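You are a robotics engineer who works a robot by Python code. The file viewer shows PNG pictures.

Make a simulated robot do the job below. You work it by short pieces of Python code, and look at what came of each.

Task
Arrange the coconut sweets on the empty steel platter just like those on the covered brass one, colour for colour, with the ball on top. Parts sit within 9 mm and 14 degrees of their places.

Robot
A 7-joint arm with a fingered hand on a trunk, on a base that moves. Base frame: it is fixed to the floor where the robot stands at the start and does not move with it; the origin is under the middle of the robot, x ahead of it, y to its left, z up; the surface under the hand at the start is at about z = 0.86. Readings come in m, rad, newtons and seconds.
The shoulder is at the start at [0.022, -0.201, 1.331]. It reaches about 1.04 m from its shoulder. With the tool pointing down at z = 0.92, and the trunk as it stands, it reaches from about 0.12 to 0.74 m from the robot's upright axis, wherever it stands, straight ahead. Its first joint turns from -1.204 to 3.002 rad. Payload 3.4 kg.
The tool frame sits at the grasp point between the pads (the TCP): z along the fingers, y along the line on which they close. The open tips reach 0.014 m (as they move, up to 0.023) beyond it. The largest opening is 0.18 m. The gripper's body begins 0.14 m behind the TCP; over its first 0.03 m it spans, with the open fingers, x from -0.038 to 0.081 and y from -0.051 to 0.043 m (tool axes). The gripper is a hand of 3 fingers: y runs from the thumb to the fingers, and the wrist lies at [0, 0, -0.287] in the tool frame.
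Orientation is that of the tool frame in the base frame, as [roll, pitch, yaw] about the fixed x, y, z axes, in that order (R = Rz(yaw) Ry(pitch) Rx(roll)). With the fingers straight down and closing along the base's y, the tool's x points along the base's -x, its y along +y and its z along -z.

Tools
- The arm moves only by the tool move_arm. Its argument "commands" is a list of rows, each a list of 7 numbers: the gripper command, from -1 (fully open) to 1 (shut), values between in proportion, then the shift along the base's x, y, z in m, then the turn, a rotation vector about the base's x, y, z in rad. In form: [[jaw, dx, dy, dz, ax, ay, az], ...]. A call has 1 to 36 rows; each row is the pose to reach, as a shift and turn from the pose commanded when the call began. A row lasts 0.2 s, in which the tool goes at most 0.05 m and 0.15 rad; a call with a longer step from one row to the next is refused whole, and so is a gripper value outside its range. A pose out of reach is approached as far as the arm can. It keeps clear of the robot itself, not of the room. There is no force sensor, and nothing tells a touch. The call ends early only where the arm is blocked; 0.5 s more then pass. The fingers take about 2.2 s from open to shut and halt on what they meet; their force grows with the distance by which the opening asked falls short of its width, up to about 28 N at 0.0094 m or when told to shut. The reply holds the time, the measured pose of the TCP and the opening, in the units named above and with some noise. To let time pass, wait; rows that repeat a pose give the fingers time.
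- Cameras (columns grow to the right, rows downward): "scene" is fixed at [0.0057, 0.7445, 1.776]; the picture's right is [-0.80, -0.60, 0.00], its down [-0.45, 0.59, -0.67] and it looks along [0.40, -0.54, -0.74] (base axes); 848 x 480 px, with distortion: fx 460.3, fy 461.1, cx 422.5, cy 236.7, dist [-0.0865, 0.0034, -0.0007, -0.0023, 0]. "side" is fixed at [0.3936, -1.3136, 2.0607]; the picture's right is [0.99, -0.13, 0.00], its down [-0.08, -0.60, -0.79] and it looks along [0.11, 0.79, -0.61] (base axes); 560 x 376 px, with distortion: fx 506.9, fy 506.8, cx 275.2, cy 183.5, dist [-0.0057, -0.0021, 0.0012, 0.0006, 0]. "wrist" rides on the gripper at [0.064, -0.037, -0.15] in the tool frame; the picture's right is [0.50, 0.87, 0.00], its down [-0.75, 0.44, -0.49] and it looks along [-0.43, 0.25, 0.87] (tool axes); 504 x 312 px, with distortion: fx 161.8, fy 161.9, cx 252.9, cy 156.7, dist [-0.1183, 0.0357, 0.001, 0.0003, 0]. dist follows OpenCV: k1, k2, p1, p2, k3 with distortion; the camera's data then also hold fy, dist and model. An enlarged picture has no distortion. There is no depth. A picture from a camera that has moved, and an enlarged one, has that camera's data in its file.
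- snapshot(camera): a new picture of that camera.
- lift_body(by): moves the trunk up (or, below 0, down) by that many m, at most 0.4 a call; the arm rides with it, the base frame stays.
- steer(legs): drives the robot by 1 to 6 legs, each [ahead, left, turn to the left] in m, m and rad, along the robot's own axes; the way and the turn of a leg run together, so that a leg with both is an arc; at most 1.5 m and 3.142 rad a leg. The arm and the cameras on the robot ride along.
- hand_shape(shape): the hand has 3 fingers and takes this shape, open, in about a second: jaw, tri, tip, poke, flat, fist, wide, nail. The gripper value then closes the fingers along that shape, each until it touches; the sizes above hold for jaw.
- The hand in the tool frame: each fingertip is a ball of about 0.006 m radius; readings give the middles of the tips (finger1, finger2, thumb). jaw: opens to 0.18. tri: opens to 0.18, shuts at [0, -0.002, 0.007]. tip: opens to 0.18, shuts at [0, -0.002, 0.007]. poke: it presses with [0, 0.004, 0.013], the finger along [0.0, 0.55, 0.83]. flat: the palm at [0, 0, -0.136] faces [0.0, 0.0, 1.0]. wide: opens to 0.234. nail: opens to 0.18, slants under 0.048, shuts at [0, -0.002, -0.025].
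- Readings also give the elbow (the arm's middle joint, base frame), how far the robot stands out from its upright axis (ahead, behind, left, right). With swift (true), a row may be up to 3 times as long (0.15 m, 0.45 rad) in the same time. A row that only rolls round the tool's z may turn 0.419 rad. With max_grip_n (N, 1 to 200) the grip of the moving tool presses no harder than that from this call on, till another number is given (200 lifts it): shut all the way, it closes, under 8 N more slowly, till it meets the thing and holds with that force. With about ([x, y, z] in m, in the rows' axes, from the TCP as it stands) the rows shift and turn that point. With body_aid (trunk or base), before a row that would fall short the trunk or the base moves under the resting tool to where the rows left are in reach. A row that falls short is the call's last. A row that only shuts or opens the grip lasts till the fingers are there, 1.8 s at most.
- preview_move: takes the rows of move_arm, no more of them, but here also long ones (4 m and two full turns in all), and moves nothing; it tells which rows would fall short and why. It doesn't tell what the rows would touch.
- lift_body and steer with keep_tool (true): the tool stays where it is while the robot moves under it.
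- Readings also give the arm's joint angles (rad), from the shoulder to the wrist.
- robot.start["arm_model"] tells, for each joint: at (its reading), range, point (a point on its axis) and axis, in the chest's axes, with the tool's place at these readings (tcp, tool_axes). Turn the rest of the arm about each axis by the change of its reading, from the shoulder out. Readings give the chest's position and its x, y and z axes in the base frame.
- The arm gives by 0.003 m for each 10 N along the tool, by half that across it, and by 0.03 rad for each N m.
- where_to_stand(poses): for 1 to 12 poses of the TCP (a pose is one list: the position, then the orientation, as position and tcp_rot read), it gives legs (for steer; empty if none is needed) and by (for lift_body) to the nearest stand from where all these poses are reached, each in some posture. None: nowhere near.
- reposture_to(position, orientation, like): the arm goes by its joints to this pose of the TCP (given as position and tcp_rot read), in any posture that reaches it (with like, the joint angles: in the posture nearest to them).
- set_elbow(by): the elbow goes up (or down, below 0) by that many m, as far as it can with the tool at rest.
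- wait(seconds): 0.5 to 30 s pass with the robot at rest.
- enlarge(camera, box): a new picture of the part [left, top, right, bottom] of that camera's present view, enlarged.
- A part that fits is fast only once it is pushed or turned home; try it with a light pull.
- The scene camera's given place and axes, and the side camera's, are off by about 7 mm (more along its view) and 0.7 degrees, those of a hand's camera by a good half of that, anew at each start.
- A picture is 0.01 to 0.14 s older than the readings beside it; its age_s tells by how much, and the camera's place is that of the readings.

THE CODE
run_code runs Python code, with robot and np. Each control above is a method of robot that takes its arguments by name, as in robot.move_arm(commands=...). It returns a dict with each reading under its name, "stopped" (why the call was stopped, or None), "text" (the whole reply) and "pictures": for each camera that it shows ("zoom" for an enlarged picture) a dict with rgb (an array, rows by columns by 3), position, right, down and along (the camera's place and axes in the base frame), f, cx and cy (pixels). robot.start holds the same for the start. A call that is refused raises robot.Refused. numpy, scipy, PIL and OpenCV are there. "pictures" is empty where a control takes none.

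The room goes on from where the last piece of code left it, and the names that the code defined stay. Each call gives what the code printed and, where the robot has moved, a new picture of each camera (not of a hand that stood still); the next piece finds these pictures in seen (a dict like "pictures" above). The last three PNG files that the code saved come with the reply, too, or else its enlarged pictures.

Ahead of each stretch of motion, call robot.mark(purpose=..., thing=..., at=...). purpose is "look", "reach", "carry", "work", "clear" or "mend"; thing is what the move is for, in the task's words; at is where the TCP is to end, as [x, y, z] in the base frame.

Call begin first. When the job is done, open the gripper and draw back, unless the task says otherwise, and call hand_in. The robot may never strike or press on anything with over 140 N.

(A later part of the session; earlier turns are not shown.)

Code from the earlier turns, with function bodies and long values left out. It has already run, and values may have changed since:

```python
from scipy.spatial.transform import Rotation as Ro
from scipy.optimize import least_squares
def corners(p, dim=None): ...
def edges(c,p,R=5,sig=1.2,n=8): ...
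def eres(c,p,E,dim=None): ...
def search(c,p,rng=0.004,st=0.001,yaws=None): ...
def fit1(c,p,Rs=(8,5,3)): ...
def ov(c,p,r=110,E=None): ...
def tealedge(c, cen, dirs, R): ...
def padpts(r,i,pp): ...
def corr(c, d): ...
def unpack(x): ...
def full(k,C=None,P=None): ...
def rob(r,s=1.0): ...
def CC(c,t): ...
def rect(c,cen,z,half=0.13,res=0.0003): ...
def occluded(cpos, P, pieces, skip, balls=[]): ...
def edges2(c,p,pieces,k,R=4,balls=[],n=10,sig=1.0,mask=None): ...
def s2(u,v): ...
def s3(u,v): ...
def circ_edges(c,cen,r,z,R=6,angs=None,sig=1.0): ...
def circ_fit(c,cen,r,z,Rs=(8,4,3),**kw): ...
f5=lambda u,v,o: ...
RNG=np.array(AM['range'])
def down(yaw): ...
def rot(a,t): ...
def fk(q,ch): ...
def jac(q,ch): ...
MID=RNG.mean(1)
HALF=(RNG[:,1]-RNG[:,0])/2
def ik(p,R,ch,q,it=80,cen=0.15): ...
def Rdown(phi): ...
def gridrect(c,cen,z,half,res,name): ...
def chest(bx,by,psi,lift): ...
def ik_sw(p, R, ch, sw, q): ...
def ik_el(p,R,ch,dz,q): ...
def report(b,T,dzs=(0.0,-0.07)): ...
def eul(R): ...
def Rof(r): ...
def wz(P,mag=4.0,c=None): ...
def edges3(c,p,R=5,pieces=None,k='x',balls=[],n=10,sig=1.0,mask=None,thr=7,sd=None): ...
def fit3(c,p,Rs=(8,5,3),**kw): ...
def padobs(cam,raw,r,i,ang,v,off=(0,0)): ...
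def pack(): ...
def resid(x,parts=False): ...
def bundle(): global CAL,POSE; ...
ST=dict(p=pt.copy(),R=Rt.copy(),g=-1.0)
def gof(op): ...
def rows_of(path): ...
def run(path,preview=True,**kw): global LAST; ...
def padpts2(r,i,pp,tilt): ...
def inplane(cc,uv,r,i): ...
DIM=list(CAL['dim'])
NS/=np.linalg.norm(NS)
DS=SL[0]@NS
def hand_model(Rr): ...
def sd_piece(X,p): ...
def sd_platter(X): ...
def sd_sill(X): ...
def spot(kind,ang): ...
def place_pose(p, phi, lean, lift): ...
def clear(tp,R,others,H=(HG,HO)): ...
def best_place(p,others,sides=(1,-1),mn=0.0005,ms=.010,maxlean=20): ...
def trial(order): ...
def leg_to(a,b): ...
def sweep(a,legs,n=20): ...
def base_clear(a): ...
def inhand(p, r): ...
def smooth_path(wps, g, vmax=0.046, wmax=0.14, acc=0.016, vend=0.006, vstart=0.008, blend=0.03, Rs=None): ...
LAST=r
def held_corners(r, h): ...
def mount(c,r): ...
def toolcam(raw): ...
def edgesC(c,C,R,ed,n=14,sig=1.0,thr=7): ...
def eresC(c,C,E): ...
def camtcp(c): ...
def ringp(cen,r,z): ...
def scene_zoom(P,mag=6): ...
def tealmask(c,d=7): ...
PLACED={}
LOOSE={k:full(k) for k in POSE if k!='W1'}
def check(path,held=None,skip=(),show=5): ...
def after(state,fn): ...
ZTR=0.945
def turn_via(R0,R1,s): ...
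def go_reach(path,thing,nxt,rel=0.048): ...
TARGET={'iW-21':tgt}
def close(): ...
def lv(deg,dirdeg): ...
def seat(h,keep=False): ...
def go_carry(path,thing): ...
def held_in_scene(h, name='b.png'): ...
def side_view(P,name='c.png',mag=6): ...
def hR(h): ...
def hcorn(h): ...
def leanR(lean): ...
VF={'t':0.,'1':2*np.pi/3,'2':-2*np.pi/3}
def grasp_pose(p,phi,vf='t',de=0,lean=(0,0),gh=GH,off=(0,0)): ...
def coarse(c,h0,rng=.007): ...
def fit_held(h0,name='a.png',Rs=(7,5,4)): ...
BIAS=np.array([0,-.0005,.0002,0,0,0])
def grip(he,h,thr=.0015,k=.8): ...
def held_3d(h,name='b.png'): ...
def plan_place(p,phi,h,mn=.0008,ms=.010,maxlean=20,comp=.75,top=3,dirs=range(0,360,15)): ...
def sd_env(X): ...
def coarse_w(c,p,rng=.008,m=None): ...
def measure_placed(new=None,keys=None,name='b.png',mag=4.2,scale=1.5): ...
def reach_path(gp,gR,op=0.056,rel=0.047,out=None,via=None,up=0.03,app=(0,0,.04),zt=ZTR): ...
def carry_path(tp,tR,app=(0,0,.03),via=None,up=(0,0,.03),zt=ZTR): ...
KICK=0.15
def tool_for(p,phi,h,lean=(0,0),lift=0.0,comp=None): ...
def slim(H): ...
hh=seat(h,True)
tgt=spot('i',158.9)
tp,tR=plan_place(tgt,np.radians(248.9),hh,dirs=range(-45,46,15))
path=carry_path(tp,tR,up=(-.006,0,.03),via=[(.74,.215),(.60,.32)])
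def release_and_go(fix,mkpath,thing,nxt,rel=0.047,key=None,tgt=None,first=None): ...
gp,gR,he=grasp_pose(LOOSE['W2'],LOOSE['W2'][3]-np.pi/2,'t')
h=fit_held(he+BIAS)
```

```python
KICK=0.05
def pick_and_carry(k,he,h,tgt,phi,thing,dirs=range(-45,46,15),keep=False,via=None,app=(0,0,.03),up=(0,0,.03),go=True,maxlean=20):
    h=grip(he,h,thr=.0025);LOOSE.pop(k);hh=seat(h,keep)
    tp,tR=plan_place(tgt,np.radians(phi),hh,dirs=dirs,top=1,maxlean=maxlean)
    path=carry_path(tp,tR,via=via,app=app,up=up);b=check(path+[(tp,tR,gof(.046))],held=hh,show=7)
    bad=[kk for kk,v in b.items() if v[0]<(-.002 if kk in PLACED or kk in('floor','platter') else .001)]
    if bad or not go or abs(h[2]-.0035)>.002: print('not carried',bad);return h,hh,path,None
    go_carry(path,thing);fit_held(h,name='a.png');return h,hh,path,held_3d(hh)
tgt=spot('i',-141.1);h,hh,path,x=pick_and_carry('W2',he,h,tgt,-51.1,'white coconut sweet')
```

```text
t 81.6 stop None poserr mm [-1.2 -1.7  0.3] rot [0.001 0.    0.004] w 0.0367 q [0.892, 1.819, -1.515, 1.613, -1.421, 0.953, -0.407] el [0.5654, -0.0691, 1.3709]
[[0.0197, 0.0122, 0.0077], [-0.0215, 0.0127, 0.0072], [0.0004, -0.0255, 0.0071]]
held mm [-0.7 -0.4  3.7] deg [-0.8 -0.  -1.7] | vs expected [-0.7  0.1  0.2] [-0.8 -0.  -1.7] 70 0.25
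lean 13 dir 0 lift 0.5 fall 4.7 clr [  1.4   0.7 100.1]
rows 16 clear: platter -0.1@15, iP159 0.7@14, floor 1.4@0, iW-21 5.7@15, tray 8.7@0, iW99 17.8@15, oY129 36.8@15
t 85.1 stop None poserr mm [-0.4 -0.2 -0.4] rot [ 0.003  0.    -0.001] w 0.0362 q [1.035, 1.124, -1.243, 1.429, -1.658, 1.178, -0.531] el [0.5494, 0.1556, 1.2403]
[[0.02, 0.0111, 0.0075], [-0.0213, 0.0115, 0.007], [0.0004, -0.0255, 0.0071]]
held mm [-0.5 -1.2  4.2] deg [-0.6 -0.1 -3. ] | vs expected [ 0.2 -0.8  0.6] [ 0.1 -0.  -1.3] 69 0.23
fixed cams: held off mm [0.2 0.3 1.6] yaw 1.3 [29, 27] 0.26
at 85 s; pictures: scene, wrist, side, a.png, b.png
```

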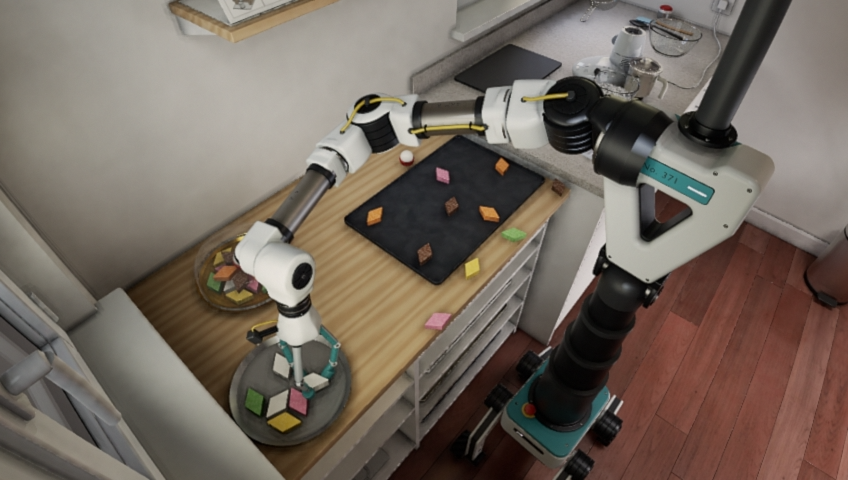

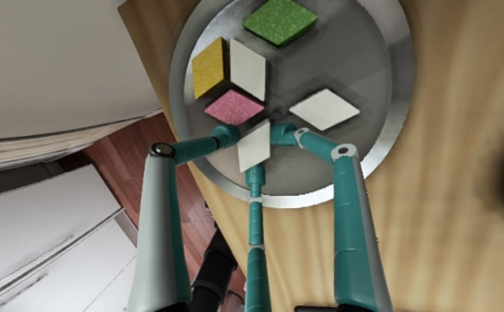

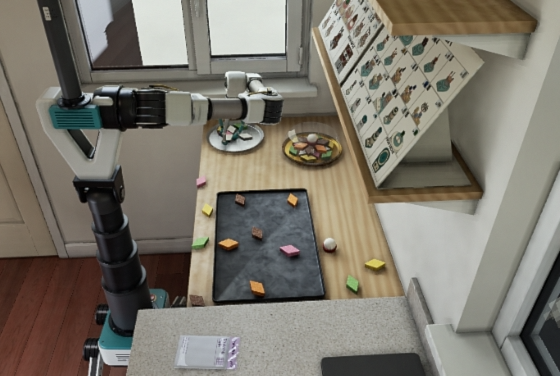

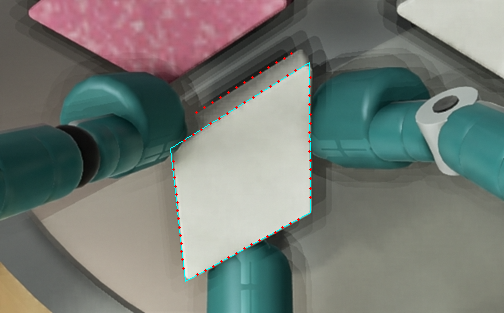

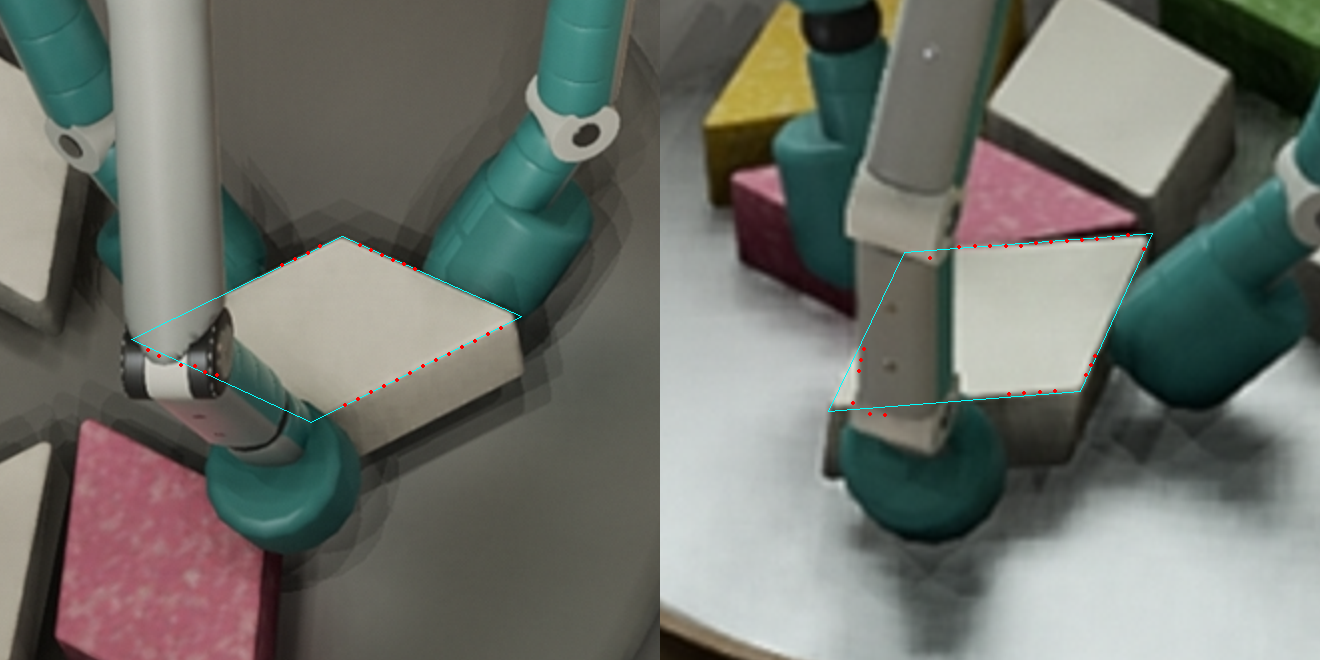

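```python
gp,gR,he=grasp_pose(LOOSE['P2'],LOOSE['P2'][3]+np.pi/2,'t')
r=release_and_go([0,0,0],lambda:reach_path(gp,gR),'white coconut sweet','pink coconut sweet',key='iW-141',tgt=tgt,first=.040)
h=fit_held(he+BIAS);measure_placed('iW-141');
```

```text
rows 22 clear: floor 0.3@21, platter 1.8@0, iW-141 2.5@0, iP159 3.8@0, iW-21 5.7@0, P2 6.3@21
t 86.4 stop None poserr mm [-0.2 -0.3 -0.3] rot [ 0.005 -0.001 -0.003] w 0.0464 q [1.035, 1.126, -1.243, 1.429, -1.658, 1.176, -0.531] el [0.5494, 0.1556, 1.2403]
t 92.2 stop None poserr mm [-0.7 -0.2 -0.5] rot [ 0.002  0.001 -0.001] w 0.0555 q [0.922, 2.445, -2.229, 1.847, -1.035, 0.466, -0.88] el [0.4298, -0.237, 1.4838]
held mm [ 0.8 -1.   3.2] deg [-0.3 -0.2  0. ] | vs expected [ 0.8 -0.5 -0.3] [-0.3 -0.2  0. ] 70 0.02
iW-21 (0.1,-0.1) -0.2° n56 e0.22
oG69 (-0.3,-3.7) -0.3° n47 e0.23
oY129 (0.9,0.1) -0.8° n42 e0.13
iW99 (-4.7,-1.1) -2.2° n46 e0.07
iP159 (2.1,-0.4) 2.1° n58 e0.23
iW-141 (-0.2,-0.5) 1.7° n58 e0.23
at 92 s; pictures: scene, wrist, side, a.png, b.png
```

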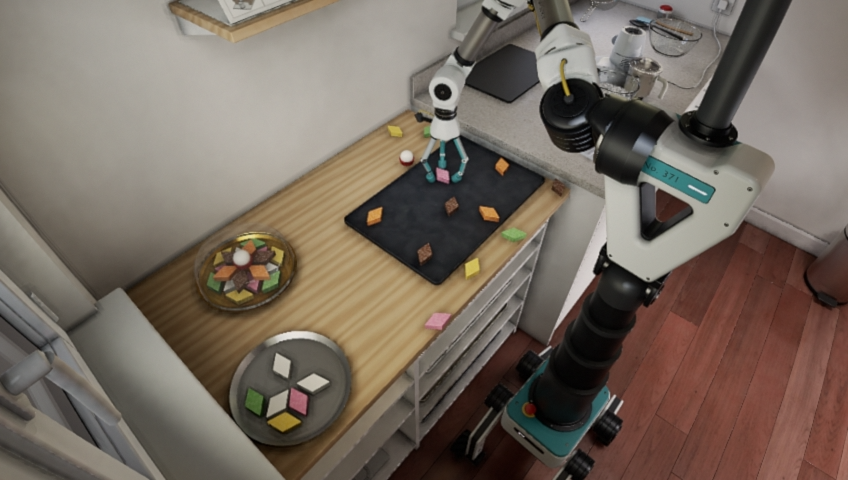

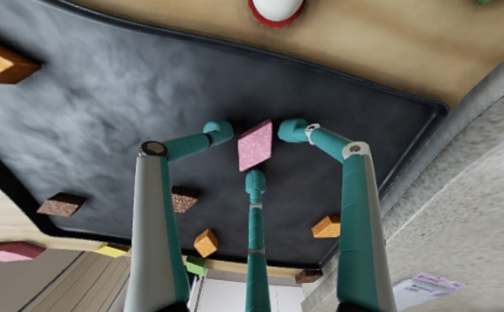

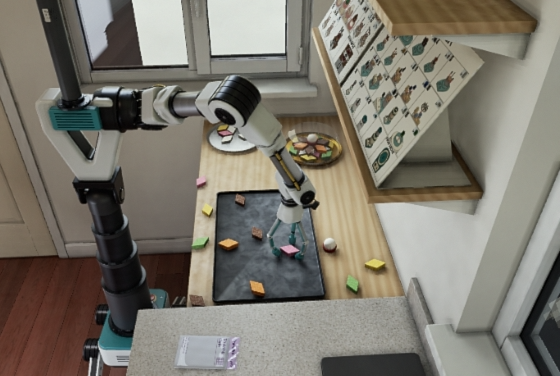

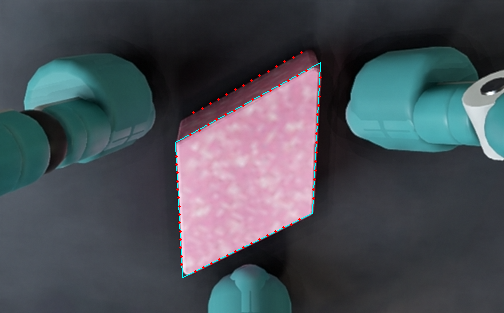

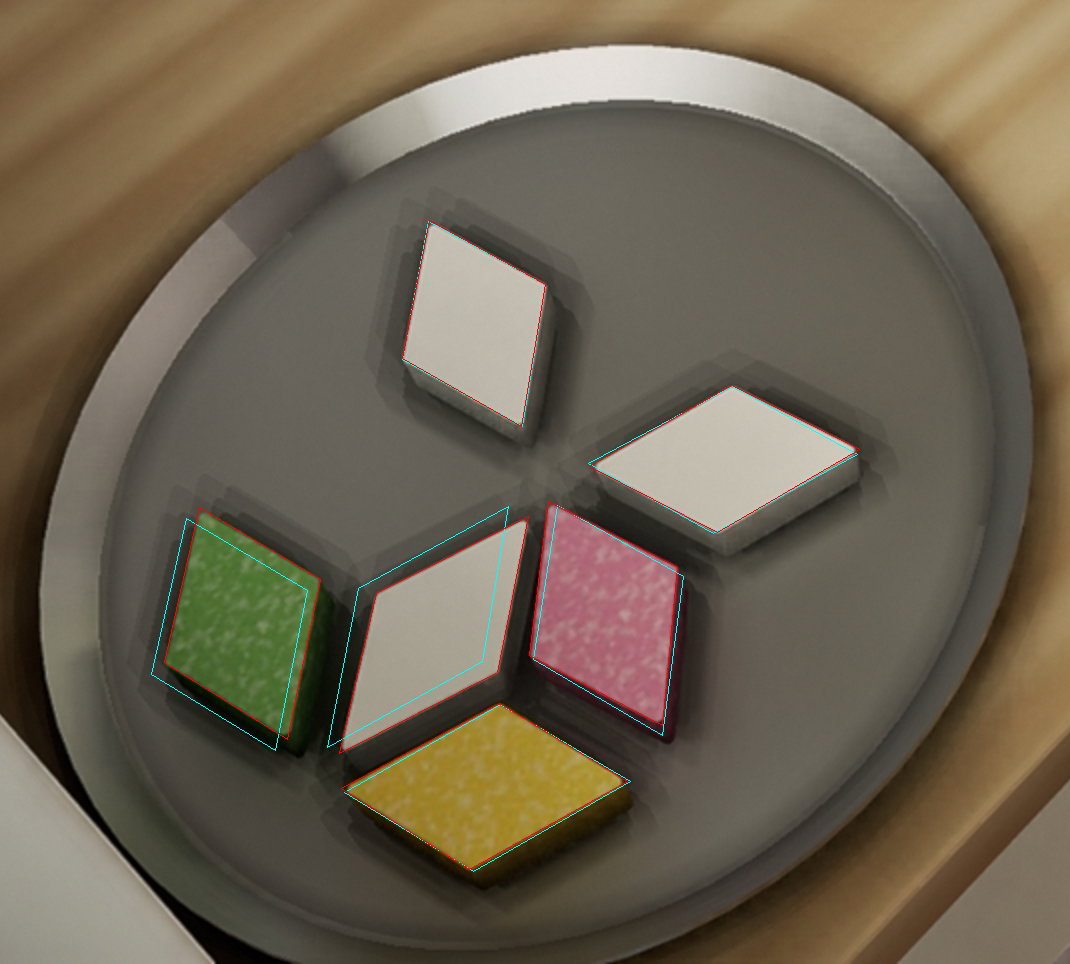

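```python
KICK=0.1
tgt=spot('i',-81.1);h,hh,path,x=pick_and_carry('P2',he,h,tgt,-171.1,'pink coconut sweet',dirs=range(60,121,15))
```

```text
t 93.6 stop None poserr mm [-0.8 -0.3 -0.4] rot [ 0.002  0.001 -0.001] w 0.0351 q [0.922, 2.445, -2.229, 1.848, -1.037, 0.466, -0.88] el [0.4298, -0.237, 1.4838]
[[0.0189, 0.0126, 0.0067], [-0.021, 0.0124, 0.0072], [0.0, -0.0252, 0.0063]]
held mm [-1.2 -0.5  3.9] deg [-0.5  0.2 -0.7] | vs expected [-1.2 -0.   0.4] [-0.5  0.2 -0.7] 70 0.25
lean 15 dir 75 lift 1.0 fall 9.1 clr [  1.    0.1 138.2]
rows 22 clear: platter -0.7@21, iW-141 0.3@20, iW-21 1.4@20, floor 1.5@0, iP159 15.7@21, iW99 23.4@21, tray 46.8@10
t 98.4 stop None poserr mm [-1.2  3.1 -0.3] rot [ 0.002 -0.     0.   ] w 0.0361 q [-0.944, 2.541, -0.187, 1.752, -0.138, 0.112, 0.803] el [0.453, 0.2724, 1.4868]
[[0.0196, 0.0104, 0.0069], [-0.0207, 0.0105, 0.0064], [-0.0003, -0.0257, 0.0072]]
held mm [-1.1 -2.1  3.4] deg [ 0.8  0.5 -0.7] | vs expected [ 0.1 -1.5 -0.5] [ 1.3  0.4 -0.1] 69 0.28
fixed cams: held off mm [2.6 1.  1.7] yaw -0.0 [34, 41] 0.24
at 98 s; pictures: scene, wrist, side, a.png, b.png
```

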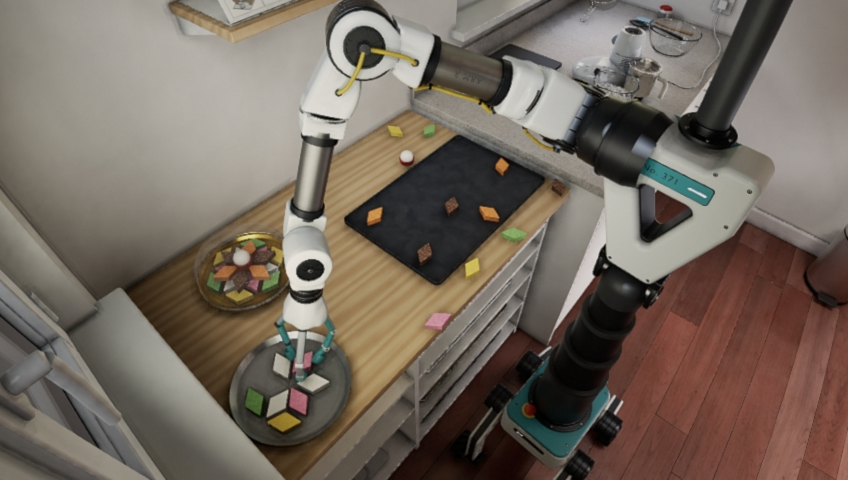

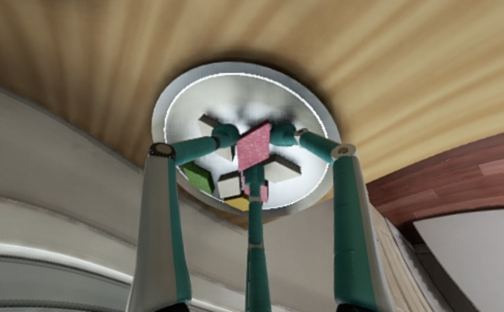

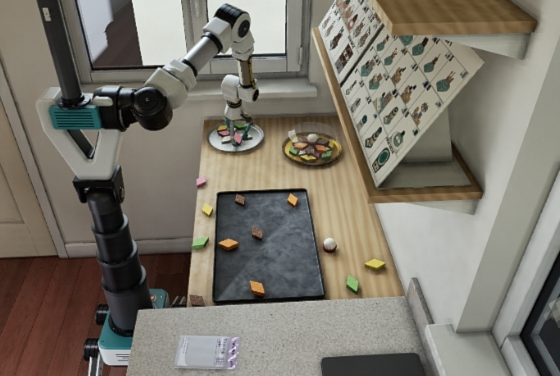

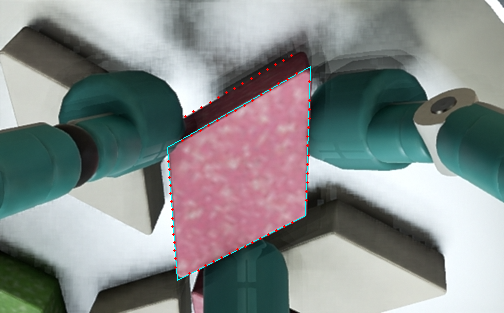

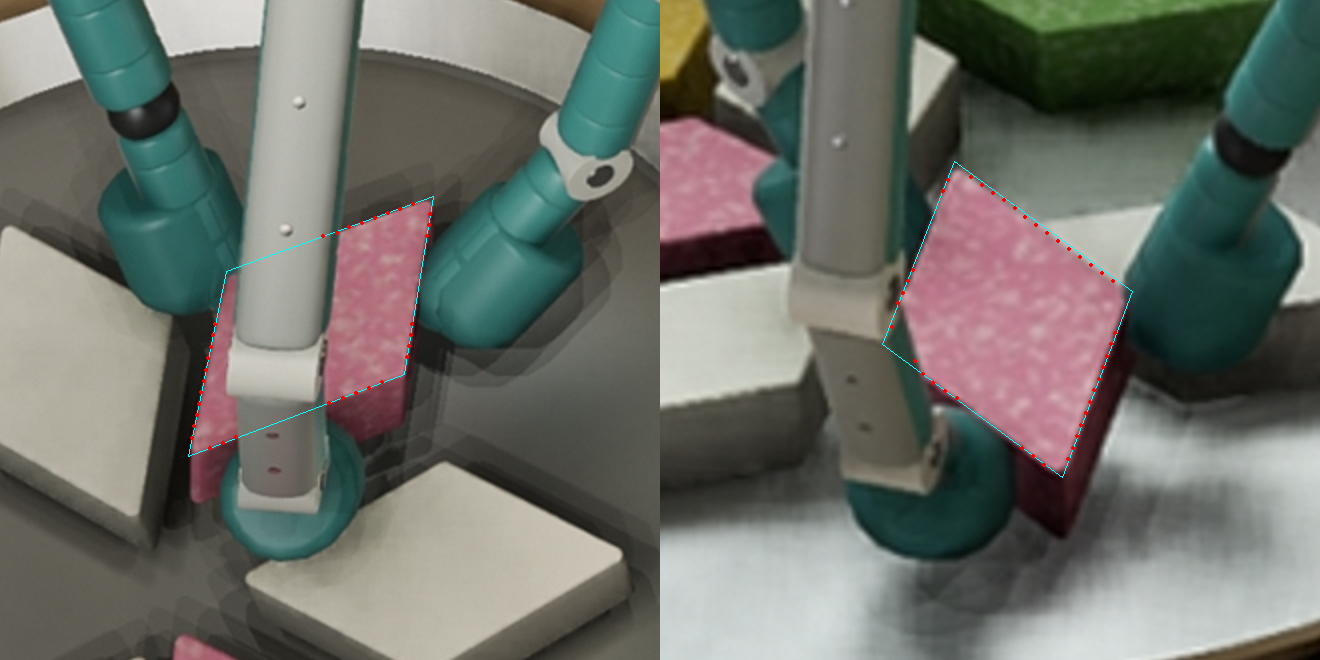

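```python
x=held_3d(hh)
def chest_now(): return np.array(LAST['chest position']),np.array(LAST['chest axes']).T
def sim(q,p0,R0,path,ch,lam=0.02,W=np.ones(7),kc=0.0,ret=False):
    q=np.array(q,float);pf,Rf,_,_=fk(q,ch);dp=pf-p0;dR=R0.T@Rf;prev=(p0,R0);tr=[]
    for p,R,g in path:
        for s in(.25,.5,.75,1):
            pp=prev[0]+s*(p-prev[0])+dp;RR=turn_via(prev[1],R,s)@dR
            for it in range(2):
                a,b,J,pts=jac(q,ch);e=np.r_[pp-a,Ro.from_matrix(RR@b.T).as_rotvec()];Jw=J/W;Ji=(Jw.T@np.linalg.inv(Jw@Jw.T+lam**2*np.eye(6)))/W[:,None]
                u=(q-MID)/HALF;q=np.clip(q+Ji@e+kc*(np.eye(7)-Ji@J)@(-u**3),RNG[:,0],RNG[:,1])
        prev=(p,R);tr.append(np.r_[q,pts[3]])
    return np.array(tr) if ret else q
qP2=[0.922,2.445,-2.229,1.848,-1.037,0.466,-0.88];ch=chest_now()
for kc in(0,.002,.01): print(kc,sim(qP2,gp,gR,path,ch,kc=kc))
```

```text
fixed cams: held off mm [2.7 1.  1.7] yaw -0.0 [34, 41] 0.25
0 [-0.9468  2.5423 -0.1812  1.7386 -0.1543  0.1328  0.8203]
0.002 [-0.9469  2.542  -0.1809  1.7382 -0.1561  0.1332  0.822 ]
0.01 [-0.947   2.5404 -0.179   1.7356 -0.1693  0.1356  0.834 ]
at 98 s; pictures: b.png
```

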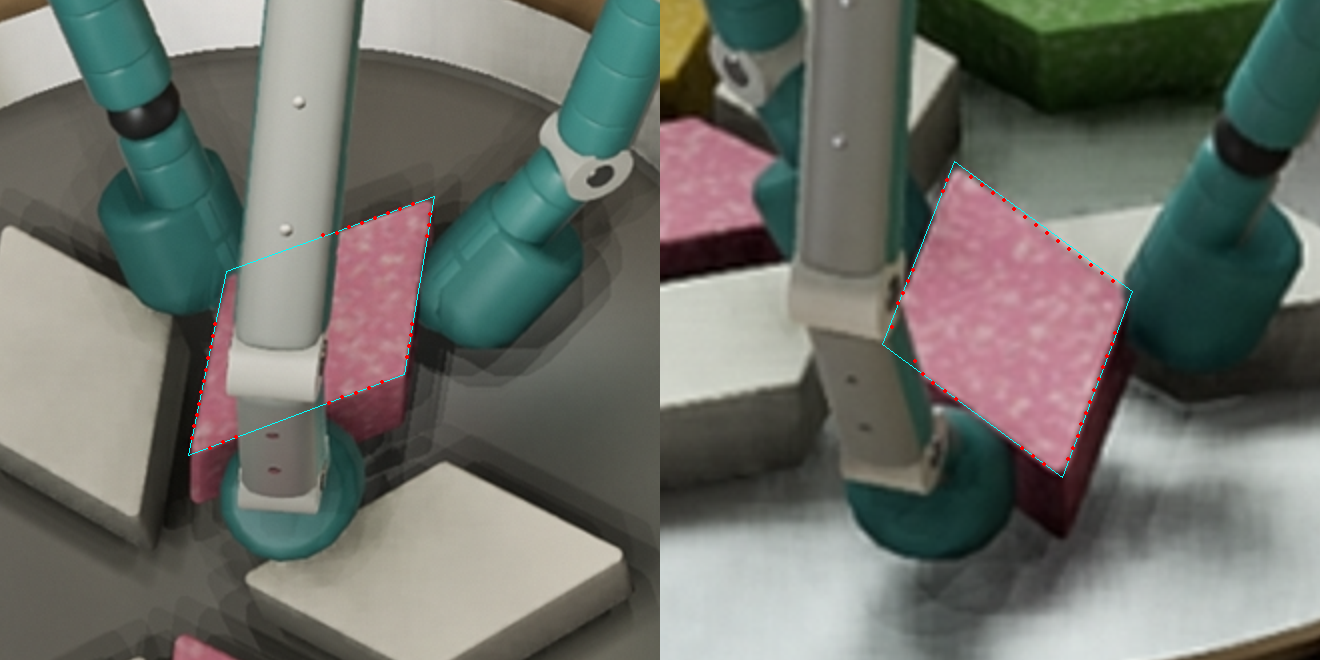

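```python
def simrep(q,state,path,ch=None,label=''):
    tr=sim(q,state[0],state[1],path,ch or chest_now(),ret=True);m=(HALF-abs(tr[:,:7]-MID)).min(0)
    print(label,'end q',tr[-1,:7].round(2),'| margins',m.round(2),'min|J6| %.2f'%abs(tr[:,5]).min(),'elbow max x %.2f z %.2f min z %.2f'%(tr[:,7].max(),tr[:,9].max(),tr[:,9].min()),'max dq %.2f'%abs(np.diff(tr[:,:7],axis=0)).max(),'rows',len(path));return tr[-1,:7]
def simchain(q,state,steps,ch=None):
    for label,fn in steps:
        path=after(state,fn);q=simrep(q,state,path,ch,label);state=path[-1]
    return q,state
H0=np.array([0,0,.0035,0,0,0])
def hseat(vf): return np.array([0,0,.0035,0,0,VF[vf]])
gG1=grasp_pose(LOOSE['G1'],LOOSE['G1'][3]+np.pi/2,'t');tG1=tool_for(spot('o',-51.1),np.radians(-51.1),H0,lv(13,-51.1),.0005)
for sg,vf,de in((1,'t',8),(-1,'t',8),(-1,'t',-8),(1,'1',8),(1,'2',8),(-1,'1',-8),(-1,'2',-8)):
    g=grasp_pose(LOOSE['Y1'],LOOSE['Y1'][3]+sg*np.pi/2,vf,de,lv(3,176));pads,links=hand_model(.034);S=np.r_[pads,links];d=sd_env(S[:,:3]@g[1].T+g[0]);print('Y1',sg,vf,de,'phi',np.degrees(np.arctan2(g[1][1,1],g[1][0,1])).round(),'wall',((d['wall']-S[:,3]).min()*1e3).round(1))
gY1=grasp_pose(LOOSE['Y1'],LOOSE['Y1'][3]+np.pi/2,'t',8,lv(3,176));tY1=tool_for(spot('o',-111.1),np.radians(-111.1),gY1[2],lv(13,-111.1),.0005)
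st0=(ST['p'],ST['R'],gof(.047))
simchain(LAST['joint angles'],st0,[('G1',lambda:reach_path(*gG1[:2])),('put',lambda:carry_path(*tG1)),('Y1',lambda:reach_path(*gY1[:2])),('put',lambda:carry_path(*tY1))]);
```

```text
Y1 1 t 8 phi 93.0 wall 8.1
Y1 -1 t 8 phi -87.0 wall -11.7
Y1 -1 t -8 phi -103.0 wall -14.7
Y1 1 1 8 phi -147.0 wall -14.0
Y1 1 2 8 phi -27.0 wall 8.1
Y1 -1 1 -8 phi 17.0 wall 9.2
Y1 -1 2 -8 phi 137.0 wall 10.8
G1 end q [ 1.24  2.26 -2.57  0.99 -0.4   0.85 -0.55] | margins [0.22 0.01 0.   0.43 2.33 1.14 2.19] min|J6| 0.12 elbow max x 0.51 z 1.56 min z 1.38 max dq 0.16 rows 26
put end q [ 0.67  1.16 -0.74  1.33 -1.7   1.3  -0.81] | margins [1.59 0.18 0.02 0.64 1.16 0.67 2.19] min|J6| 0.58 elbow max x 0.58 z 1.50 min z 1.21 max dq 0.16 rows 25
Y1 end q [ 1.87  2.28 -1.94  0.67 -1.57  1.28 -3.  ] | margins [1.1  0.22 0.62 0.64 1.16 0.63 0.  ] min|J6| 0.91 elbow max x 0.58 z 1.46 min z 1.21 max dq 0.32 rows 26
put end q [ 1.78  1.17 -2.23  1.7  -1.7   0.88 -3.  ] | margins [1.12 0.1  0.33 0.48 1.03 0.69 0.  ] min|J6| 0.88 elbow max x 0.58 z 1.40 min z 1.26 max dq 0.26 rows 28
at 98 s; pictures: none, as the robot has not moved
```

```python
def arm_clear(q,ch):
    p,R,pts,axs=fk(q,ch);X=[];rr=[]
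    for a,b,r0 in((pts[1],pts[3],.065),(pts[3],pts[4],.075),(pts[4],pts[5]+0.066*axs[5]*np.sign((pts[4]-pts[5])@axs[5]),.055),(pts[5]-.03*axs[5],pts[5]+.03*axs[5],.055)):
        for s in np.linspace(0,1,8): X.append(a+s*(b-a));rr.append(r0)
    X=np.array(X);rr=np.array(rr);hx=0.707+0.075*X[:,1]-X[:,0];v=1.41-X[:,2];hy=np.maximum(X[:,1]-.33,-.6-X[:,1]);e=np.c_[hx,v,hy]
    shelf=np.linalg.norm(np.maximum(e,0),axis=1)+np.minimum(e.max(1),0)-rr
    return shelf.min(),(0.929+.066*X[:,1]-X[:,0]-rr).min(),(DS+.03-X[:,:2]@NS-rr).min()
def simrep(q,state,path,ch=None,label=''):
    ch=ch or chest_now();tr=sim(q,state[0],state[1],path,ch,ret=True);m=(HALF-abs(tr[:,:7]-MID)).min(0);ac=np.min([arm_clear(t[:7],ch) for t in tr],0)
    print(label,'end q',tr[-1,:7].round(2),'| margins',m.round(2),'min|J6| %.2f'%abs(tr[:,5]).min(),'shelf/wall/window',ac.round(3),'max dq %.2f'%abs(np.diff(tr[:,:7],axis=0)).max(),'rows',len(path));return tr[-1,:7]
u25=np.array([np.cos(np.radians(33)),np.sin(np.radians(33))])
gY1=grasp_pose(LOOSE['Y1'],LOOSE['Y1'][3]+np.pi/2,'t',8,lv(3,176),off=-.004*u25,gh=.0113);tY1=tool_for(spot('o',-111.1),np.radians(-111.1),gY1[2],lv(13,-111.1),.0005)
simchain(LAST['joint angles'],st0,[('Y1',lambda:reach_path(*gY1[:2],op=.06,app=(-.006,0,.04))),('put',lambda:carry_path(*tY1,up=(-.006,0,.03))),('G1',lambda:reach_path(*gG1[:2])),('put',lambda:carry_path(*tG1))]);
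path=after(st0,lambda:reach_path(*gY1[:2],op=.06,app=(-.006,0,.04)));after(st0,lambda:check(path,show=8));print(robot.preview_move(commands=rows_of(path))['text'])
```

```text
Y1 end q [ 0.51  1.78 -2.57  1.04  0.77  0.85  0.62] | margins [0.22 0.01 0.   0.42 2.09 1.16 2.11] min|J6| 0.06 shelf/wall/window [-0.001  0.012  0.212] max dq 0.19 rows 25
put end q [-1.01  2.54 -0.07  1.6  -0.39  0.32 -0.14] | margins [0.14 0.02 0.03 0.49 2.11 1.16 2.36] min|J6| 0.15 shelf/wall/window [-0.002  0.013  0.185] max dq 0.15 rows 28
G1 end q [ 1.16  2.13 -2.57  0.96 -0.23  0.9  -0.58] | margins [0.15 0.02 0.   0.48 2.35 1.11 2.34] min|J6| 0.25 shelf/wall/window [0.028 0.054 0.185] max dq 0.16 rows 26
put end q [ 0.91  0.93 -0.76  0.9  -1.81  1.46 -1.04] | margins [1.58 0.31 0.02 0.84 1.06 0.48 1.96] min|J6| 0.72 shelf/wall/window [0.013 0.057 0.117] max dq 0.16 rows 25
rows 25 clear: floor -1.7@24, platter 1.2@0, iW-141 3.4@0, iW-21 3.8@0, Y1 4.6@24, wall 10.9@24, iP159 16.0@0, iW99 23.8@0
every row is in reach
fingertips at the last pose, as now bent (base frame): [[0.822, -0.234, 0.871], [0.862, -0.231, 0.873], [0.843, -0.269, 0.872]]
at 98 s; pictures: scene, wrist, side
```

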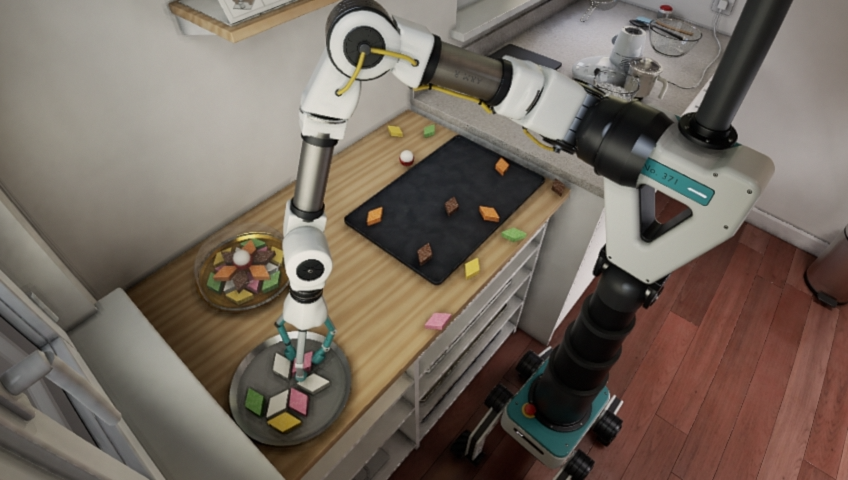

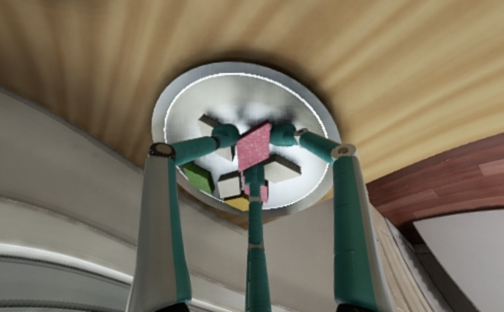

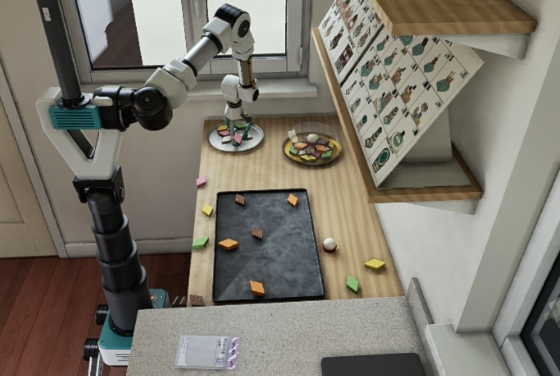

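```python
ch=chest_now()
def ik_swivel(p,R,ch,ez,q):
    def f(q):
        pp,RR,pts,_=fk(q,ch);return np.r_[p-pp,0.3*Ro.from_matrix(R@RR.T).as_rotvec(),0.05*(pts[3][2]-ez)]
    r=least_squares(f,np.clip(q,RNG[:,0]+.01,RNG[:,1]-.01),bounds=(RNG[:,0],RNG[:,1]),max_nfev=100);return r.x,np.linalg.norm(r.fun[:6]),fk(r.x,ch)[2]
def jointpath(qa,qb,ch,n=20,g=None):
    P=[fk(qa+s*(qb-qa),ch) for s in np.linspace(0,1,n+1)];ac=np.min([arm_clear(qa+s*(qb-qa),ch) for s in np.linspace(0,1,n+1)],0)
    X=np.array([x[0] for x in P]);d=X[-1]-X[0];d/=np.linalg.norm(d);dev=np.linalg.norm(np.cross(X-X[0],d),axis=1).max()
    print('  dev %.3f zmin %.3f tilt %.0f'%(dev,X[:,2].min(),np.degrees(np.arccos(min(-x[1][2,2] for x in P)))),'arm',ac.round(3),end=' ')
    pth=[(x[0],x[1],g or gof(.056)) for x in P];after(pth[0],lambda:check(pth[1:],show=3));return pth
lp=after(st0,lambda:smooth_path([(ST['p']+[0,0,.03],ST['R']),(ST['p']+[.02,-.06,.08],Rdown(np.radians(180)))],gof(.056)))
qa=simrep(LAST['joint angles'],st0,lp)
for pe in([.76,-.19,.98],[.70,.0,.98]):
  for ez,q0 in((1.22,[-.5,1.0,1.6,.9,-2.4,1.6,1.5]),(1.30,[-.8,1.3,1.0,.9,-1.8,1.4,1.5]),(1.34,[1.4,2.1,-2.1,.9,-1.2,1.1,1.3]),(1.30,[1.6,2.1,-2.1,.9,-1.5,1.3,1.3]),(1.36,[-.9,1.5,0.7,.9,-1.2,1.1,1.3])):
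    qb,e,pts=ik_swivel(np.array(pe),Rdown(np.radians(100)),ch,ez,q0);print(pe,ez,qb.round(2),round(e,4),pts[3].round(2));jointpath(qa,qb,ch)
```

```text
end q [-0.75  2.57 -0.28  1.69 -0.34  0.58  1.13] | margins [0.23 0.   2.26 0.74 2.53 1.42 1.88] min|J6| 0.12 shelf/wall/window [0.166 0.357 0.203] max dq 0.13 rows 7
[0.76, -0.19, 0.98] 1.22 [-1.15  0.65  1.64  1.21 -2.    1.75  1.5 ] 0.0 [ 0.41 -0.26  1.22]
  dev 0.140 zmin 0.960 tilt 21 arm [0.057 0.055 0.203] rows 20 clear: dome 7.4@12, ball 58.0@19, platter 61.9@2
[0.76, -0.19, 0.98] 1.3 [-1.15  0.65  1.64  1.21 -2.    1.75  1.5 ] 0.0001 [ 0.41 -0.26  1.22]
  dev 0.140 zmin 0.960 tilt 21 arm [0.057 0.055 0.203] rows 20 clear: dome 7.5@12, ball 58.1@19, platter 61.9@2
[0.76, -0.19, 0.98] 1.34 [ 1.52  2.46 -1.79  1.2  -1.43  1.35  1.55] 0.0 [ 0.42 -0.28  1.34]
  dev 0.377 zmin 0.973 tilt 27 arm [-0.126  0.086  0.203] rows 20 clear: wall 38.3@12, ball 64.1@19, dome 86.3@0
[0.76, -0.19, 0.98] 1.3 [ 1.67  2.47 -1.7   1.2  -1.61  1.48  1.56] 0.0 [ 0.42 -0.28  1.3 ]
  dev 0.397 zmin 0.973 tilt 29 arm [-0.122  0.086  0.203] rows 20 clear: wall 39.7@12, ball 64.1@19, dome 90.1@0
[0.76, -0.19, 0.98] 1.36 [-1.15  0.65  1.64  1.21 -2.    1.75  1.5 ] 0.0001 [ 0.41 -0.26  1.22]
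  dev 0.140 zmin 0.960 tilt 21 arm [0.057 0.055 0.203] rows 20 clear: dome 7.5@12, ball 58.1@19, platter 61.9@2
[0.7, 0.0, 0.98] 1.22 [-1.15  0.74  1.43  1.62 -1.87  1.73  2.05] 0.0 [ 0.44 -0.24  1.22]
  dev 0.107 zmin 0.950 tilt 24 arm [0.07  0.13  0.203] rows 20 clear: platter 49.4@3, floor 60.1@3, iW-141 70.2@1
[0.7, 0.0, 0.98] 1.3 [-1.15  0.74  1.43  1.62 -1.87  1.73  2.05] 0.0001 [ 0.44 -0.24  1.22]
  dev 0.107 zmin 0.950 tilt 24 arm [0.07  0.13  0.203] rows 20 clear: platter 49.1@3, floor 59.7@3, iW-141 70.0@1
[0.7, 0.0, 0.98] 1.34 [ 1.52  2.34 -1.74  1.61 -1.54  1.36  2.1 ] 0.0 [ 0.46 -0.25  1.34]
  dev 0.259 zmin 0.973 tilt 17 arm [-0.081  0.127  0.203] rows 20 clear: dome 87.3@1, ball 89.4@19, tray 91.3@19
[0.7, 0.0, 0.98] 1.3 [ 1.68  2.36 -1.73  1.61 -1.65  1.48  2.1 ] 0.0 [ 0.45 -0.25  1.3 ]
  dev 0.273 zmin 0.973 tilt 18 arm [-0.082  0.127  0.203] rows 20 clear: ball 89.4@19, dome 90.7@1, tray 91.3@19
[0.7, 0.0, 0.98] 1.36 [-1.15  0.74  1.43  1.62 -1.87  1.73  2.05] 0.0001 [ 0.44 -0.24  1.22]
  dev 0.107 zmin 0.950 tilt 24 arm [0.07  0.13  0.203] rows 20 clear: platter 49.1@3, floor 59.7@3, iW-141 70.0@1
at 98 s; pictures: none, as the robot has not moved
```

```python
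pe=np.array([.72,-.04,.97]);Re=Rdown(np.radians(105))
for ez in(1.20,1.17):
    qb,e,pts=ik_swivel(pe,Re,ch,ez,[-.5,1.0,1.6,.9,-2.4,1.6,1.5]);print(qb.round(2),round(e,4),pts[3].round(2));jointpath(qa,qb,ch)
    simchain(qb,(pe,Re,gof(.06)),[('Y1',lambda:smooth_path([(gY1[0]+[-.012,.008,.045],gY1[1]),(gY1[0]+[-.003,0,.025],gY1[1]),gY1[:2]],gof(.06),vend=.004,blend=.02)),('put',lambda:carry_path(*tY1,up=(-.006,0,.03))),('G1',lambda:reach_path(*gG1[:2])),('put',lambda:carry_path(*tG1))]);
```

```text
[-1.08  0.7   1.47  1.53 -1.95  1.77  1.82] 0.0 [ 0.43 -0.24  1.2 ]
  dev 0.087 zmin 0.955 tilt 22 arm [0.067 0.111 0.203] rows 20 clear: platter 53.5@3, dome 58.0@14, floor 67.3@3
Y1 end q [-1.02  0.85  1.52  0.62 -2.06  1.44  1.3 ] | margins [0.05 1.09 1.   0.58 0.8  0.25 1.2 ] min|J6| 1.44 shelf/wall/window [0.099 0.027 0.658] max dq 0.17 rows 11
put end q [-1.15  2.06  0.58  1.67 -1.56  0.73  0.63] | margins [0.   0.51 1.   0.5  0.8  0.43 1.67] min|J6| 0.73 shelf/wall/window [0.07  0.028 0.217] max dq 0.17 rows 28
G1 end q [-1.09  0.61  1.6   0.87 -2.06  1.54 -0.32] | margins [0.   0.51 0.92 0.45 0.81 0.34 2.31] min|J6| 0.74 shelf/wall/window [0.067 0.093 0.217] max dq 0.23 rows 26
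put end q [-1.15  2.06  0.41  1.35 -0.85  0.72 -1.01] | margins [0.   0.5  0.93 0.7  0.81 0.3  1.99] min|J6| 0.72 shelf/wall/window [0.053 0.094 0.2  ] max dq 0.38 rows 25
[-0.96  0.68  1.5   1.54 -2.06  1.86  1.77] 0.0 [ 0.43 -0.23  1.17]
  dev 0.082 zmin 0.962 tilt 20 arm [0.064 0.112 0.203] rows 20 clear: dome 54.6@13, platter 61.7@2, ball 72.4@19
Y1 end q [-0.96  0.84  1.61  0.63 -2.2   1.48  1.28] | margins [0.13 1.08 0.92 0.6  0.67 0.15 1.24] min|J6| 1.48 shelf/wall/window [0.099 0.026 0.658] max dq 0.17 rows 11
put end q [-1.12  2.09  0.52  1.67 -1.53  0.7   0.63] | margins [0.03 0.48 0.93 0.49 0.67 0.35 1.69] min|J6| 0.70 shelf/wall/window [0.069 0.028 0.218] max dq 0.23 rows 28
G1 end q [-1.09  0.61  1.59  0.84 -2.06  1.53 -0.34] | margins [0.   0.49 0.93 0.45 0.81 0.34 2.31] min|J6| 0.71 shelf/wall/window [0.067 0.091 0.219] max dq 0.27 rows 26
put end q [-1.15  2.06  0.4   1.36 -0.86  0.71 -1.01] | margins [0.   0.5  0.93 0.7  0.81 0.3  2.  ] min|J6| 0.71 shelf/wall/window [0.054 0.091 0.202] max dq 0.42 rows 25
at 98 s; pictures: none, as the robot has not moved
```

```python
def sim(q,p0,R0,path,ch,lam=0.02,ret=False):
    q=np.array(q,float);pf,Rf,_,_=fk(q,ch);dp=pf-p0;dR=R0.T@Rf;prev=(p0,R0);tr=[];lo=RNG[:,0]+.024;hi=RNG[:,1]-.024
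    for p,R,g in path:
        for s in(.25,.5,.75,1):
            pp=prev[0]+s*(p-prev[0])+dp;RR=turn_via(prev[1],R,s)@dR
            for it in range(2):
                a,b,J,pts=jac(q,ch);e=np.r_[pp-a,Ro.from_matrix(RR@b.T).as_rotvec()];free=np.ones(7)
                for _ in range(3):
                    Jw=J*free;dq=Jw.T@np.linalg.solve(Jw@Jw.T+lam**2*np.eye(6),e);blk=((q+dq<lo)&(dq<0))|((q+dq>hi)&(dq>0))
                    if not blk.any(): break
                    free[blk]=0
                q=q+dq
        prev=(p,R);tr.append(np.r_[q,pts[3],np.linalg.norm(e[:3])+.3*np.linalg.norm(e[3:])])
    return np.array(tr) if ret else q
def simrep(q,state,path,ch=None,label=''):
    ch=ch or chest_now();tr=sim(q,state[0],state[1],path,ch,ret=True);m=(HALF-abs(tr[:,:7]-MID)).min(0);ac=np.min([arm_clear(t[:7],ch) for t in tr],0)
    print(label,'end q',tr[-1,:7].round(2),'| margins',m.round(2),'min|J6| %.2f'%abs(tr[:,5]).min(),'room',ac.round(3),'dq %.2f'%abs(np.diff(tr[:,:7],axis=0)).max(),'err %.3f'%tr[:,10].max(),'rows',len(path));return tr[-1,:7]
def turn_via(R0,R1,s,long=False):
    # swing the tool axis the short way, roll about the vertical the short or the long way
    y0=np.arctan2(R0[1,1],R0[0,1]);y1=np.arctan2(R1[1,1],R1[0,1])
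    if not long: return Ro.from_rotvec(s*Ro.from_matrix(R1@R0.T).as_rotvec()).as_matrix()@R0
    d=(y1-y0+np.pi)%(2*np.pi)-np.pi;d-=np.sign(d)*2*np.pi
    l0=Ro.from_matrix(R0@Rdown(y0).T).as_rotvec();l1=Ro.from_matrix(R1@Rdown(y1).T).as_rotvec()
    return Ro.from_rotvec((1-s)*l0+s*l1).as_matrix()@Rdown(y0+s*d)
def reach_path(gp,gR,op=0.056,rel=0.047,out=None,via=None,up=0.03,app=(0,0,.04),zt=ZTR,long=False):
    p0,R0=ST['p'],ST['R'];o=np.array([0,0,up]) if out is None else np.array(out);via=[np.array(v,float) for v in(via or[])]
    a=p0+o;b=gp+np.array(app);zt=max(zt,a[2]+.01);un=lambda d:np.r_[d[:2]/np.linalg.norm(d[:2]),0]
    if long and not via: via=[(a+b)[:2]/2]
    pts=[a+un((via[0] if via else b)[:2]-a[:2])*.05]+[np.r_[v[:2],0] for v in via]+[b-un(b[:2]-(via[-1] if via else a)[:2])*.04]
    pts=[np.r_[q[:2],zt] for q in pts];S=np.r_[0,np.cumsum(np.linalg.norm(np.diff(pts,axis=0),axis=1))]
    w=[(a,R0)]+[(q,turn_via(R0,gR,.06+.94*s/S[-1],long)) for q,s in zip(pts,S)]+[(b,gR),(gp,gR)]
    path=smooth_path(w,gof(op),vstart=.006,vend=.004,blend=.02 if not via else .025,wmax=.146)
    return [(p,R,gof(rel) if p[2]<p0[2]+.018 and i<5 else g) for i,(p,R,g) in enumerate(path)]
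def carry_path(tp,tR,app=(0,0,.03),via=None,up=(0,0,.03),zt=ZTR,long=False):
    path=reach_path(tp,tR,out=up,via=via,app=app,zt=max(zt,tp[2]+app[2]+.012),long=long);return [(p,R,1.0) for p,R,g in path]
for via in(None,[(.58,.1)],[(.55,.0)]):
    print(via);simchain(LAST['joint angles'],st0,[('G1',lambda:reach_path(*gG1[:2],via=via)),('put',lambda:carry_path(*tG1)),('Y1',lambda:reach_path(*gY1[:2],op=.06,app=(-.006,0,.04),long=True,via=[(.62,.25)])),('put',lambda:carry_path(*tY1,up=(-.006,0,.03)))]);
```

```text
None
G1 end q [ 1.26  2.28 -2.54  0.97 -0.47  0.87 -0.52] | margins [0.22 0.02 0.03 0.44 2.26 1.12 2.11] min|J6| 0.12 room [0.052 0.093 0.212] dq 0.16 err 0.001 rows 26
put end q [ 0.72  1.18 -0.83  1.33 -1.67  1.27 -0.8 ] | margins [1.68 0.17 0.04 0.65 1.2  0.7  2.2 ] min|J6| 0.60 room [0.032 0.093 0.21 ] dq 0.15 err 0.000 rows 25
Y1 end q [ 1.36  2.1  -2.54  0.76 -0.49  0.93  1.19] | margins [1.6  0.33 0.02 0.73 1.2  0.69 1.81] min|J6| 0.59 room [0.011 0.03  0.21 ] dq 0.24 err 0.004 rows 33
put end q [ 0.62  1.17 -0.74  1.71 -2.    1.31  0.5 ] | margins [1.6  0.25 0.05 0.49 0.86 0.65 1.8 ] min|J6| 0.49 room [0.031 0.032 0.228] dq 0.17 err 0.001 rows 27
[(0.58, 0.1)]
G1 end q [ 1.29  2.29 -2.51  0.96 -0.53  0.88 -0.5 ] | margins [0.22 0.02 0.05 0.37 2.18 1.1  2.11] min|J6| 0.12 room [0.055 0.094 0.212] dq 0.17 err 0.001 rows 26
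put end q [ 0.78  1.2  -0.92  1.33 -1.63  1.24 -0.8 ] | margins [1.69 0.16 0.07 0.65 1.23 0.72 2.2 ] min|J6| 0.63 room [0.033 0.094 0.21 ] dq 0.14 err 0.000 rows 25
Y1 end q [ 1.36  2.1  -2.54  0.76 -0.49  0.93  1.19] | margins [1.6  0.32 0.02 0.73 1.23 0.72 1.81] min|J6| 0.62 room [0.014 0.03  0.211] dq 0.25 err 0.001 rows 33
put end q [ 0.62  1.17 -0.74  1.71 -2.    1.31  0.5 ] | margins [1.6  0.25 0.05 0.49 0.86 0.65 1.8 ] min|J6| 0.49 room [0.031 0.032 0.228] dq 0.17 err 0.001 rows 27
[(0.55, 0.0)]
G1 end q [ 1.33  2.32 -2.46  0.95 -0.63  0.91 -0.46] | margins [0.22 0.02 0.1  0.27 2.04 1.07 2.1 ] min|J6| 0.06 room [0.063 0.095 0.212] dq 0.18 err 0.001 rows 26
put end q [ 0.87  1.22 -1.06  1.33 -1.58  1.2  -0.8 ] | margins [1.65 0.14 0.12 0.66 1.28 0.76 2.2 ] min|J6| 0.68 room [0.035 0.095 0.21 ] dq 0.14 err 0.000 rows 25
Y1 end q [ 1.36  2.1  -2.54  0.76 -0.49  0.93  1.19] | margins [1.6  0.31 0.02 0.73 1.28 0.75 1.81] min|J6| 0.67 room [0.019 0.03  0.211] dq 0.14 err 0.001 rows 33
put end q [ 0.62  1.17 -0.74  1.71 -2.    1.31  0.5 ] | margins [1.6  0.25 0.05 0.49 0.86 0.65 1.8 ] min|J6| 0.49 room [0.031 0.032 0.228] dq 0.17 err 0.001 rows 27
at 98 s; pictures: none, as the robot has not moved
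```

```python
gp,gR,he=gG1
r=release_and_go([.0024,.0009,.0012],lambda:reach_path(gp,gR,via=[(.55,0.)]),'pink coconut sweet','green coconut sweet',key='iP-81',tgt=tgt,first=.040)
h=fit_held(he+BIAS);measure_placed('iP-81');
```

```text
rows 26 clear: platter 0.0@0, floor 0.3@25, iW-141 2.2@0, iW-21 3.0@0, iP-81 4.4@0, G1 6.3@25
t 100.6 stop None poserr mm [-0.4 -0.9  0.2] rot [ 0.002 -0.     0.   ] w 0.0463 q [-0.944, 2.543, -0.188, 1.763, -0.14, 0.101, 0.805] el [0.453, 0.2724, 1.4868]
t 106.9 stop None poserr mm [ 0.6 -1.  -0.8] rot [ 0.001 -0.     0.003] w 0.0557 q [1.33, 2.327, -2.442, 0.956, -0.656, 0.916, -0.44] el [0.4539, -0.2537, 1.3642]
held mm [-2.3  0.1  3.5] deg [ 1.5  0.9 -0.3] | vs expected [-2.3  0.6 -0.1] [ 1.5  0.9 -0.3] 70 0.21
iW-21 (0.1,-0.1) -0.3° n58 e0.24
oG69 (-0.4,-3.7) -0.3° n48 e0.20
oY129 (0.9,0.1) -0.8° n41 e0.22
iW99 (-4.8,-1.1) -2.2° n47 e0.18
iP159 (2.1,-0.4) 2.1° n58 e0.20
iW-141 (-0.2,-0.5) 1.6° n60 e0.25
iP-81 (0.5,1.0) 0.3° n58 e0.24
at 107 s; pictures: scene, wrist, side, a.png, b.png
```

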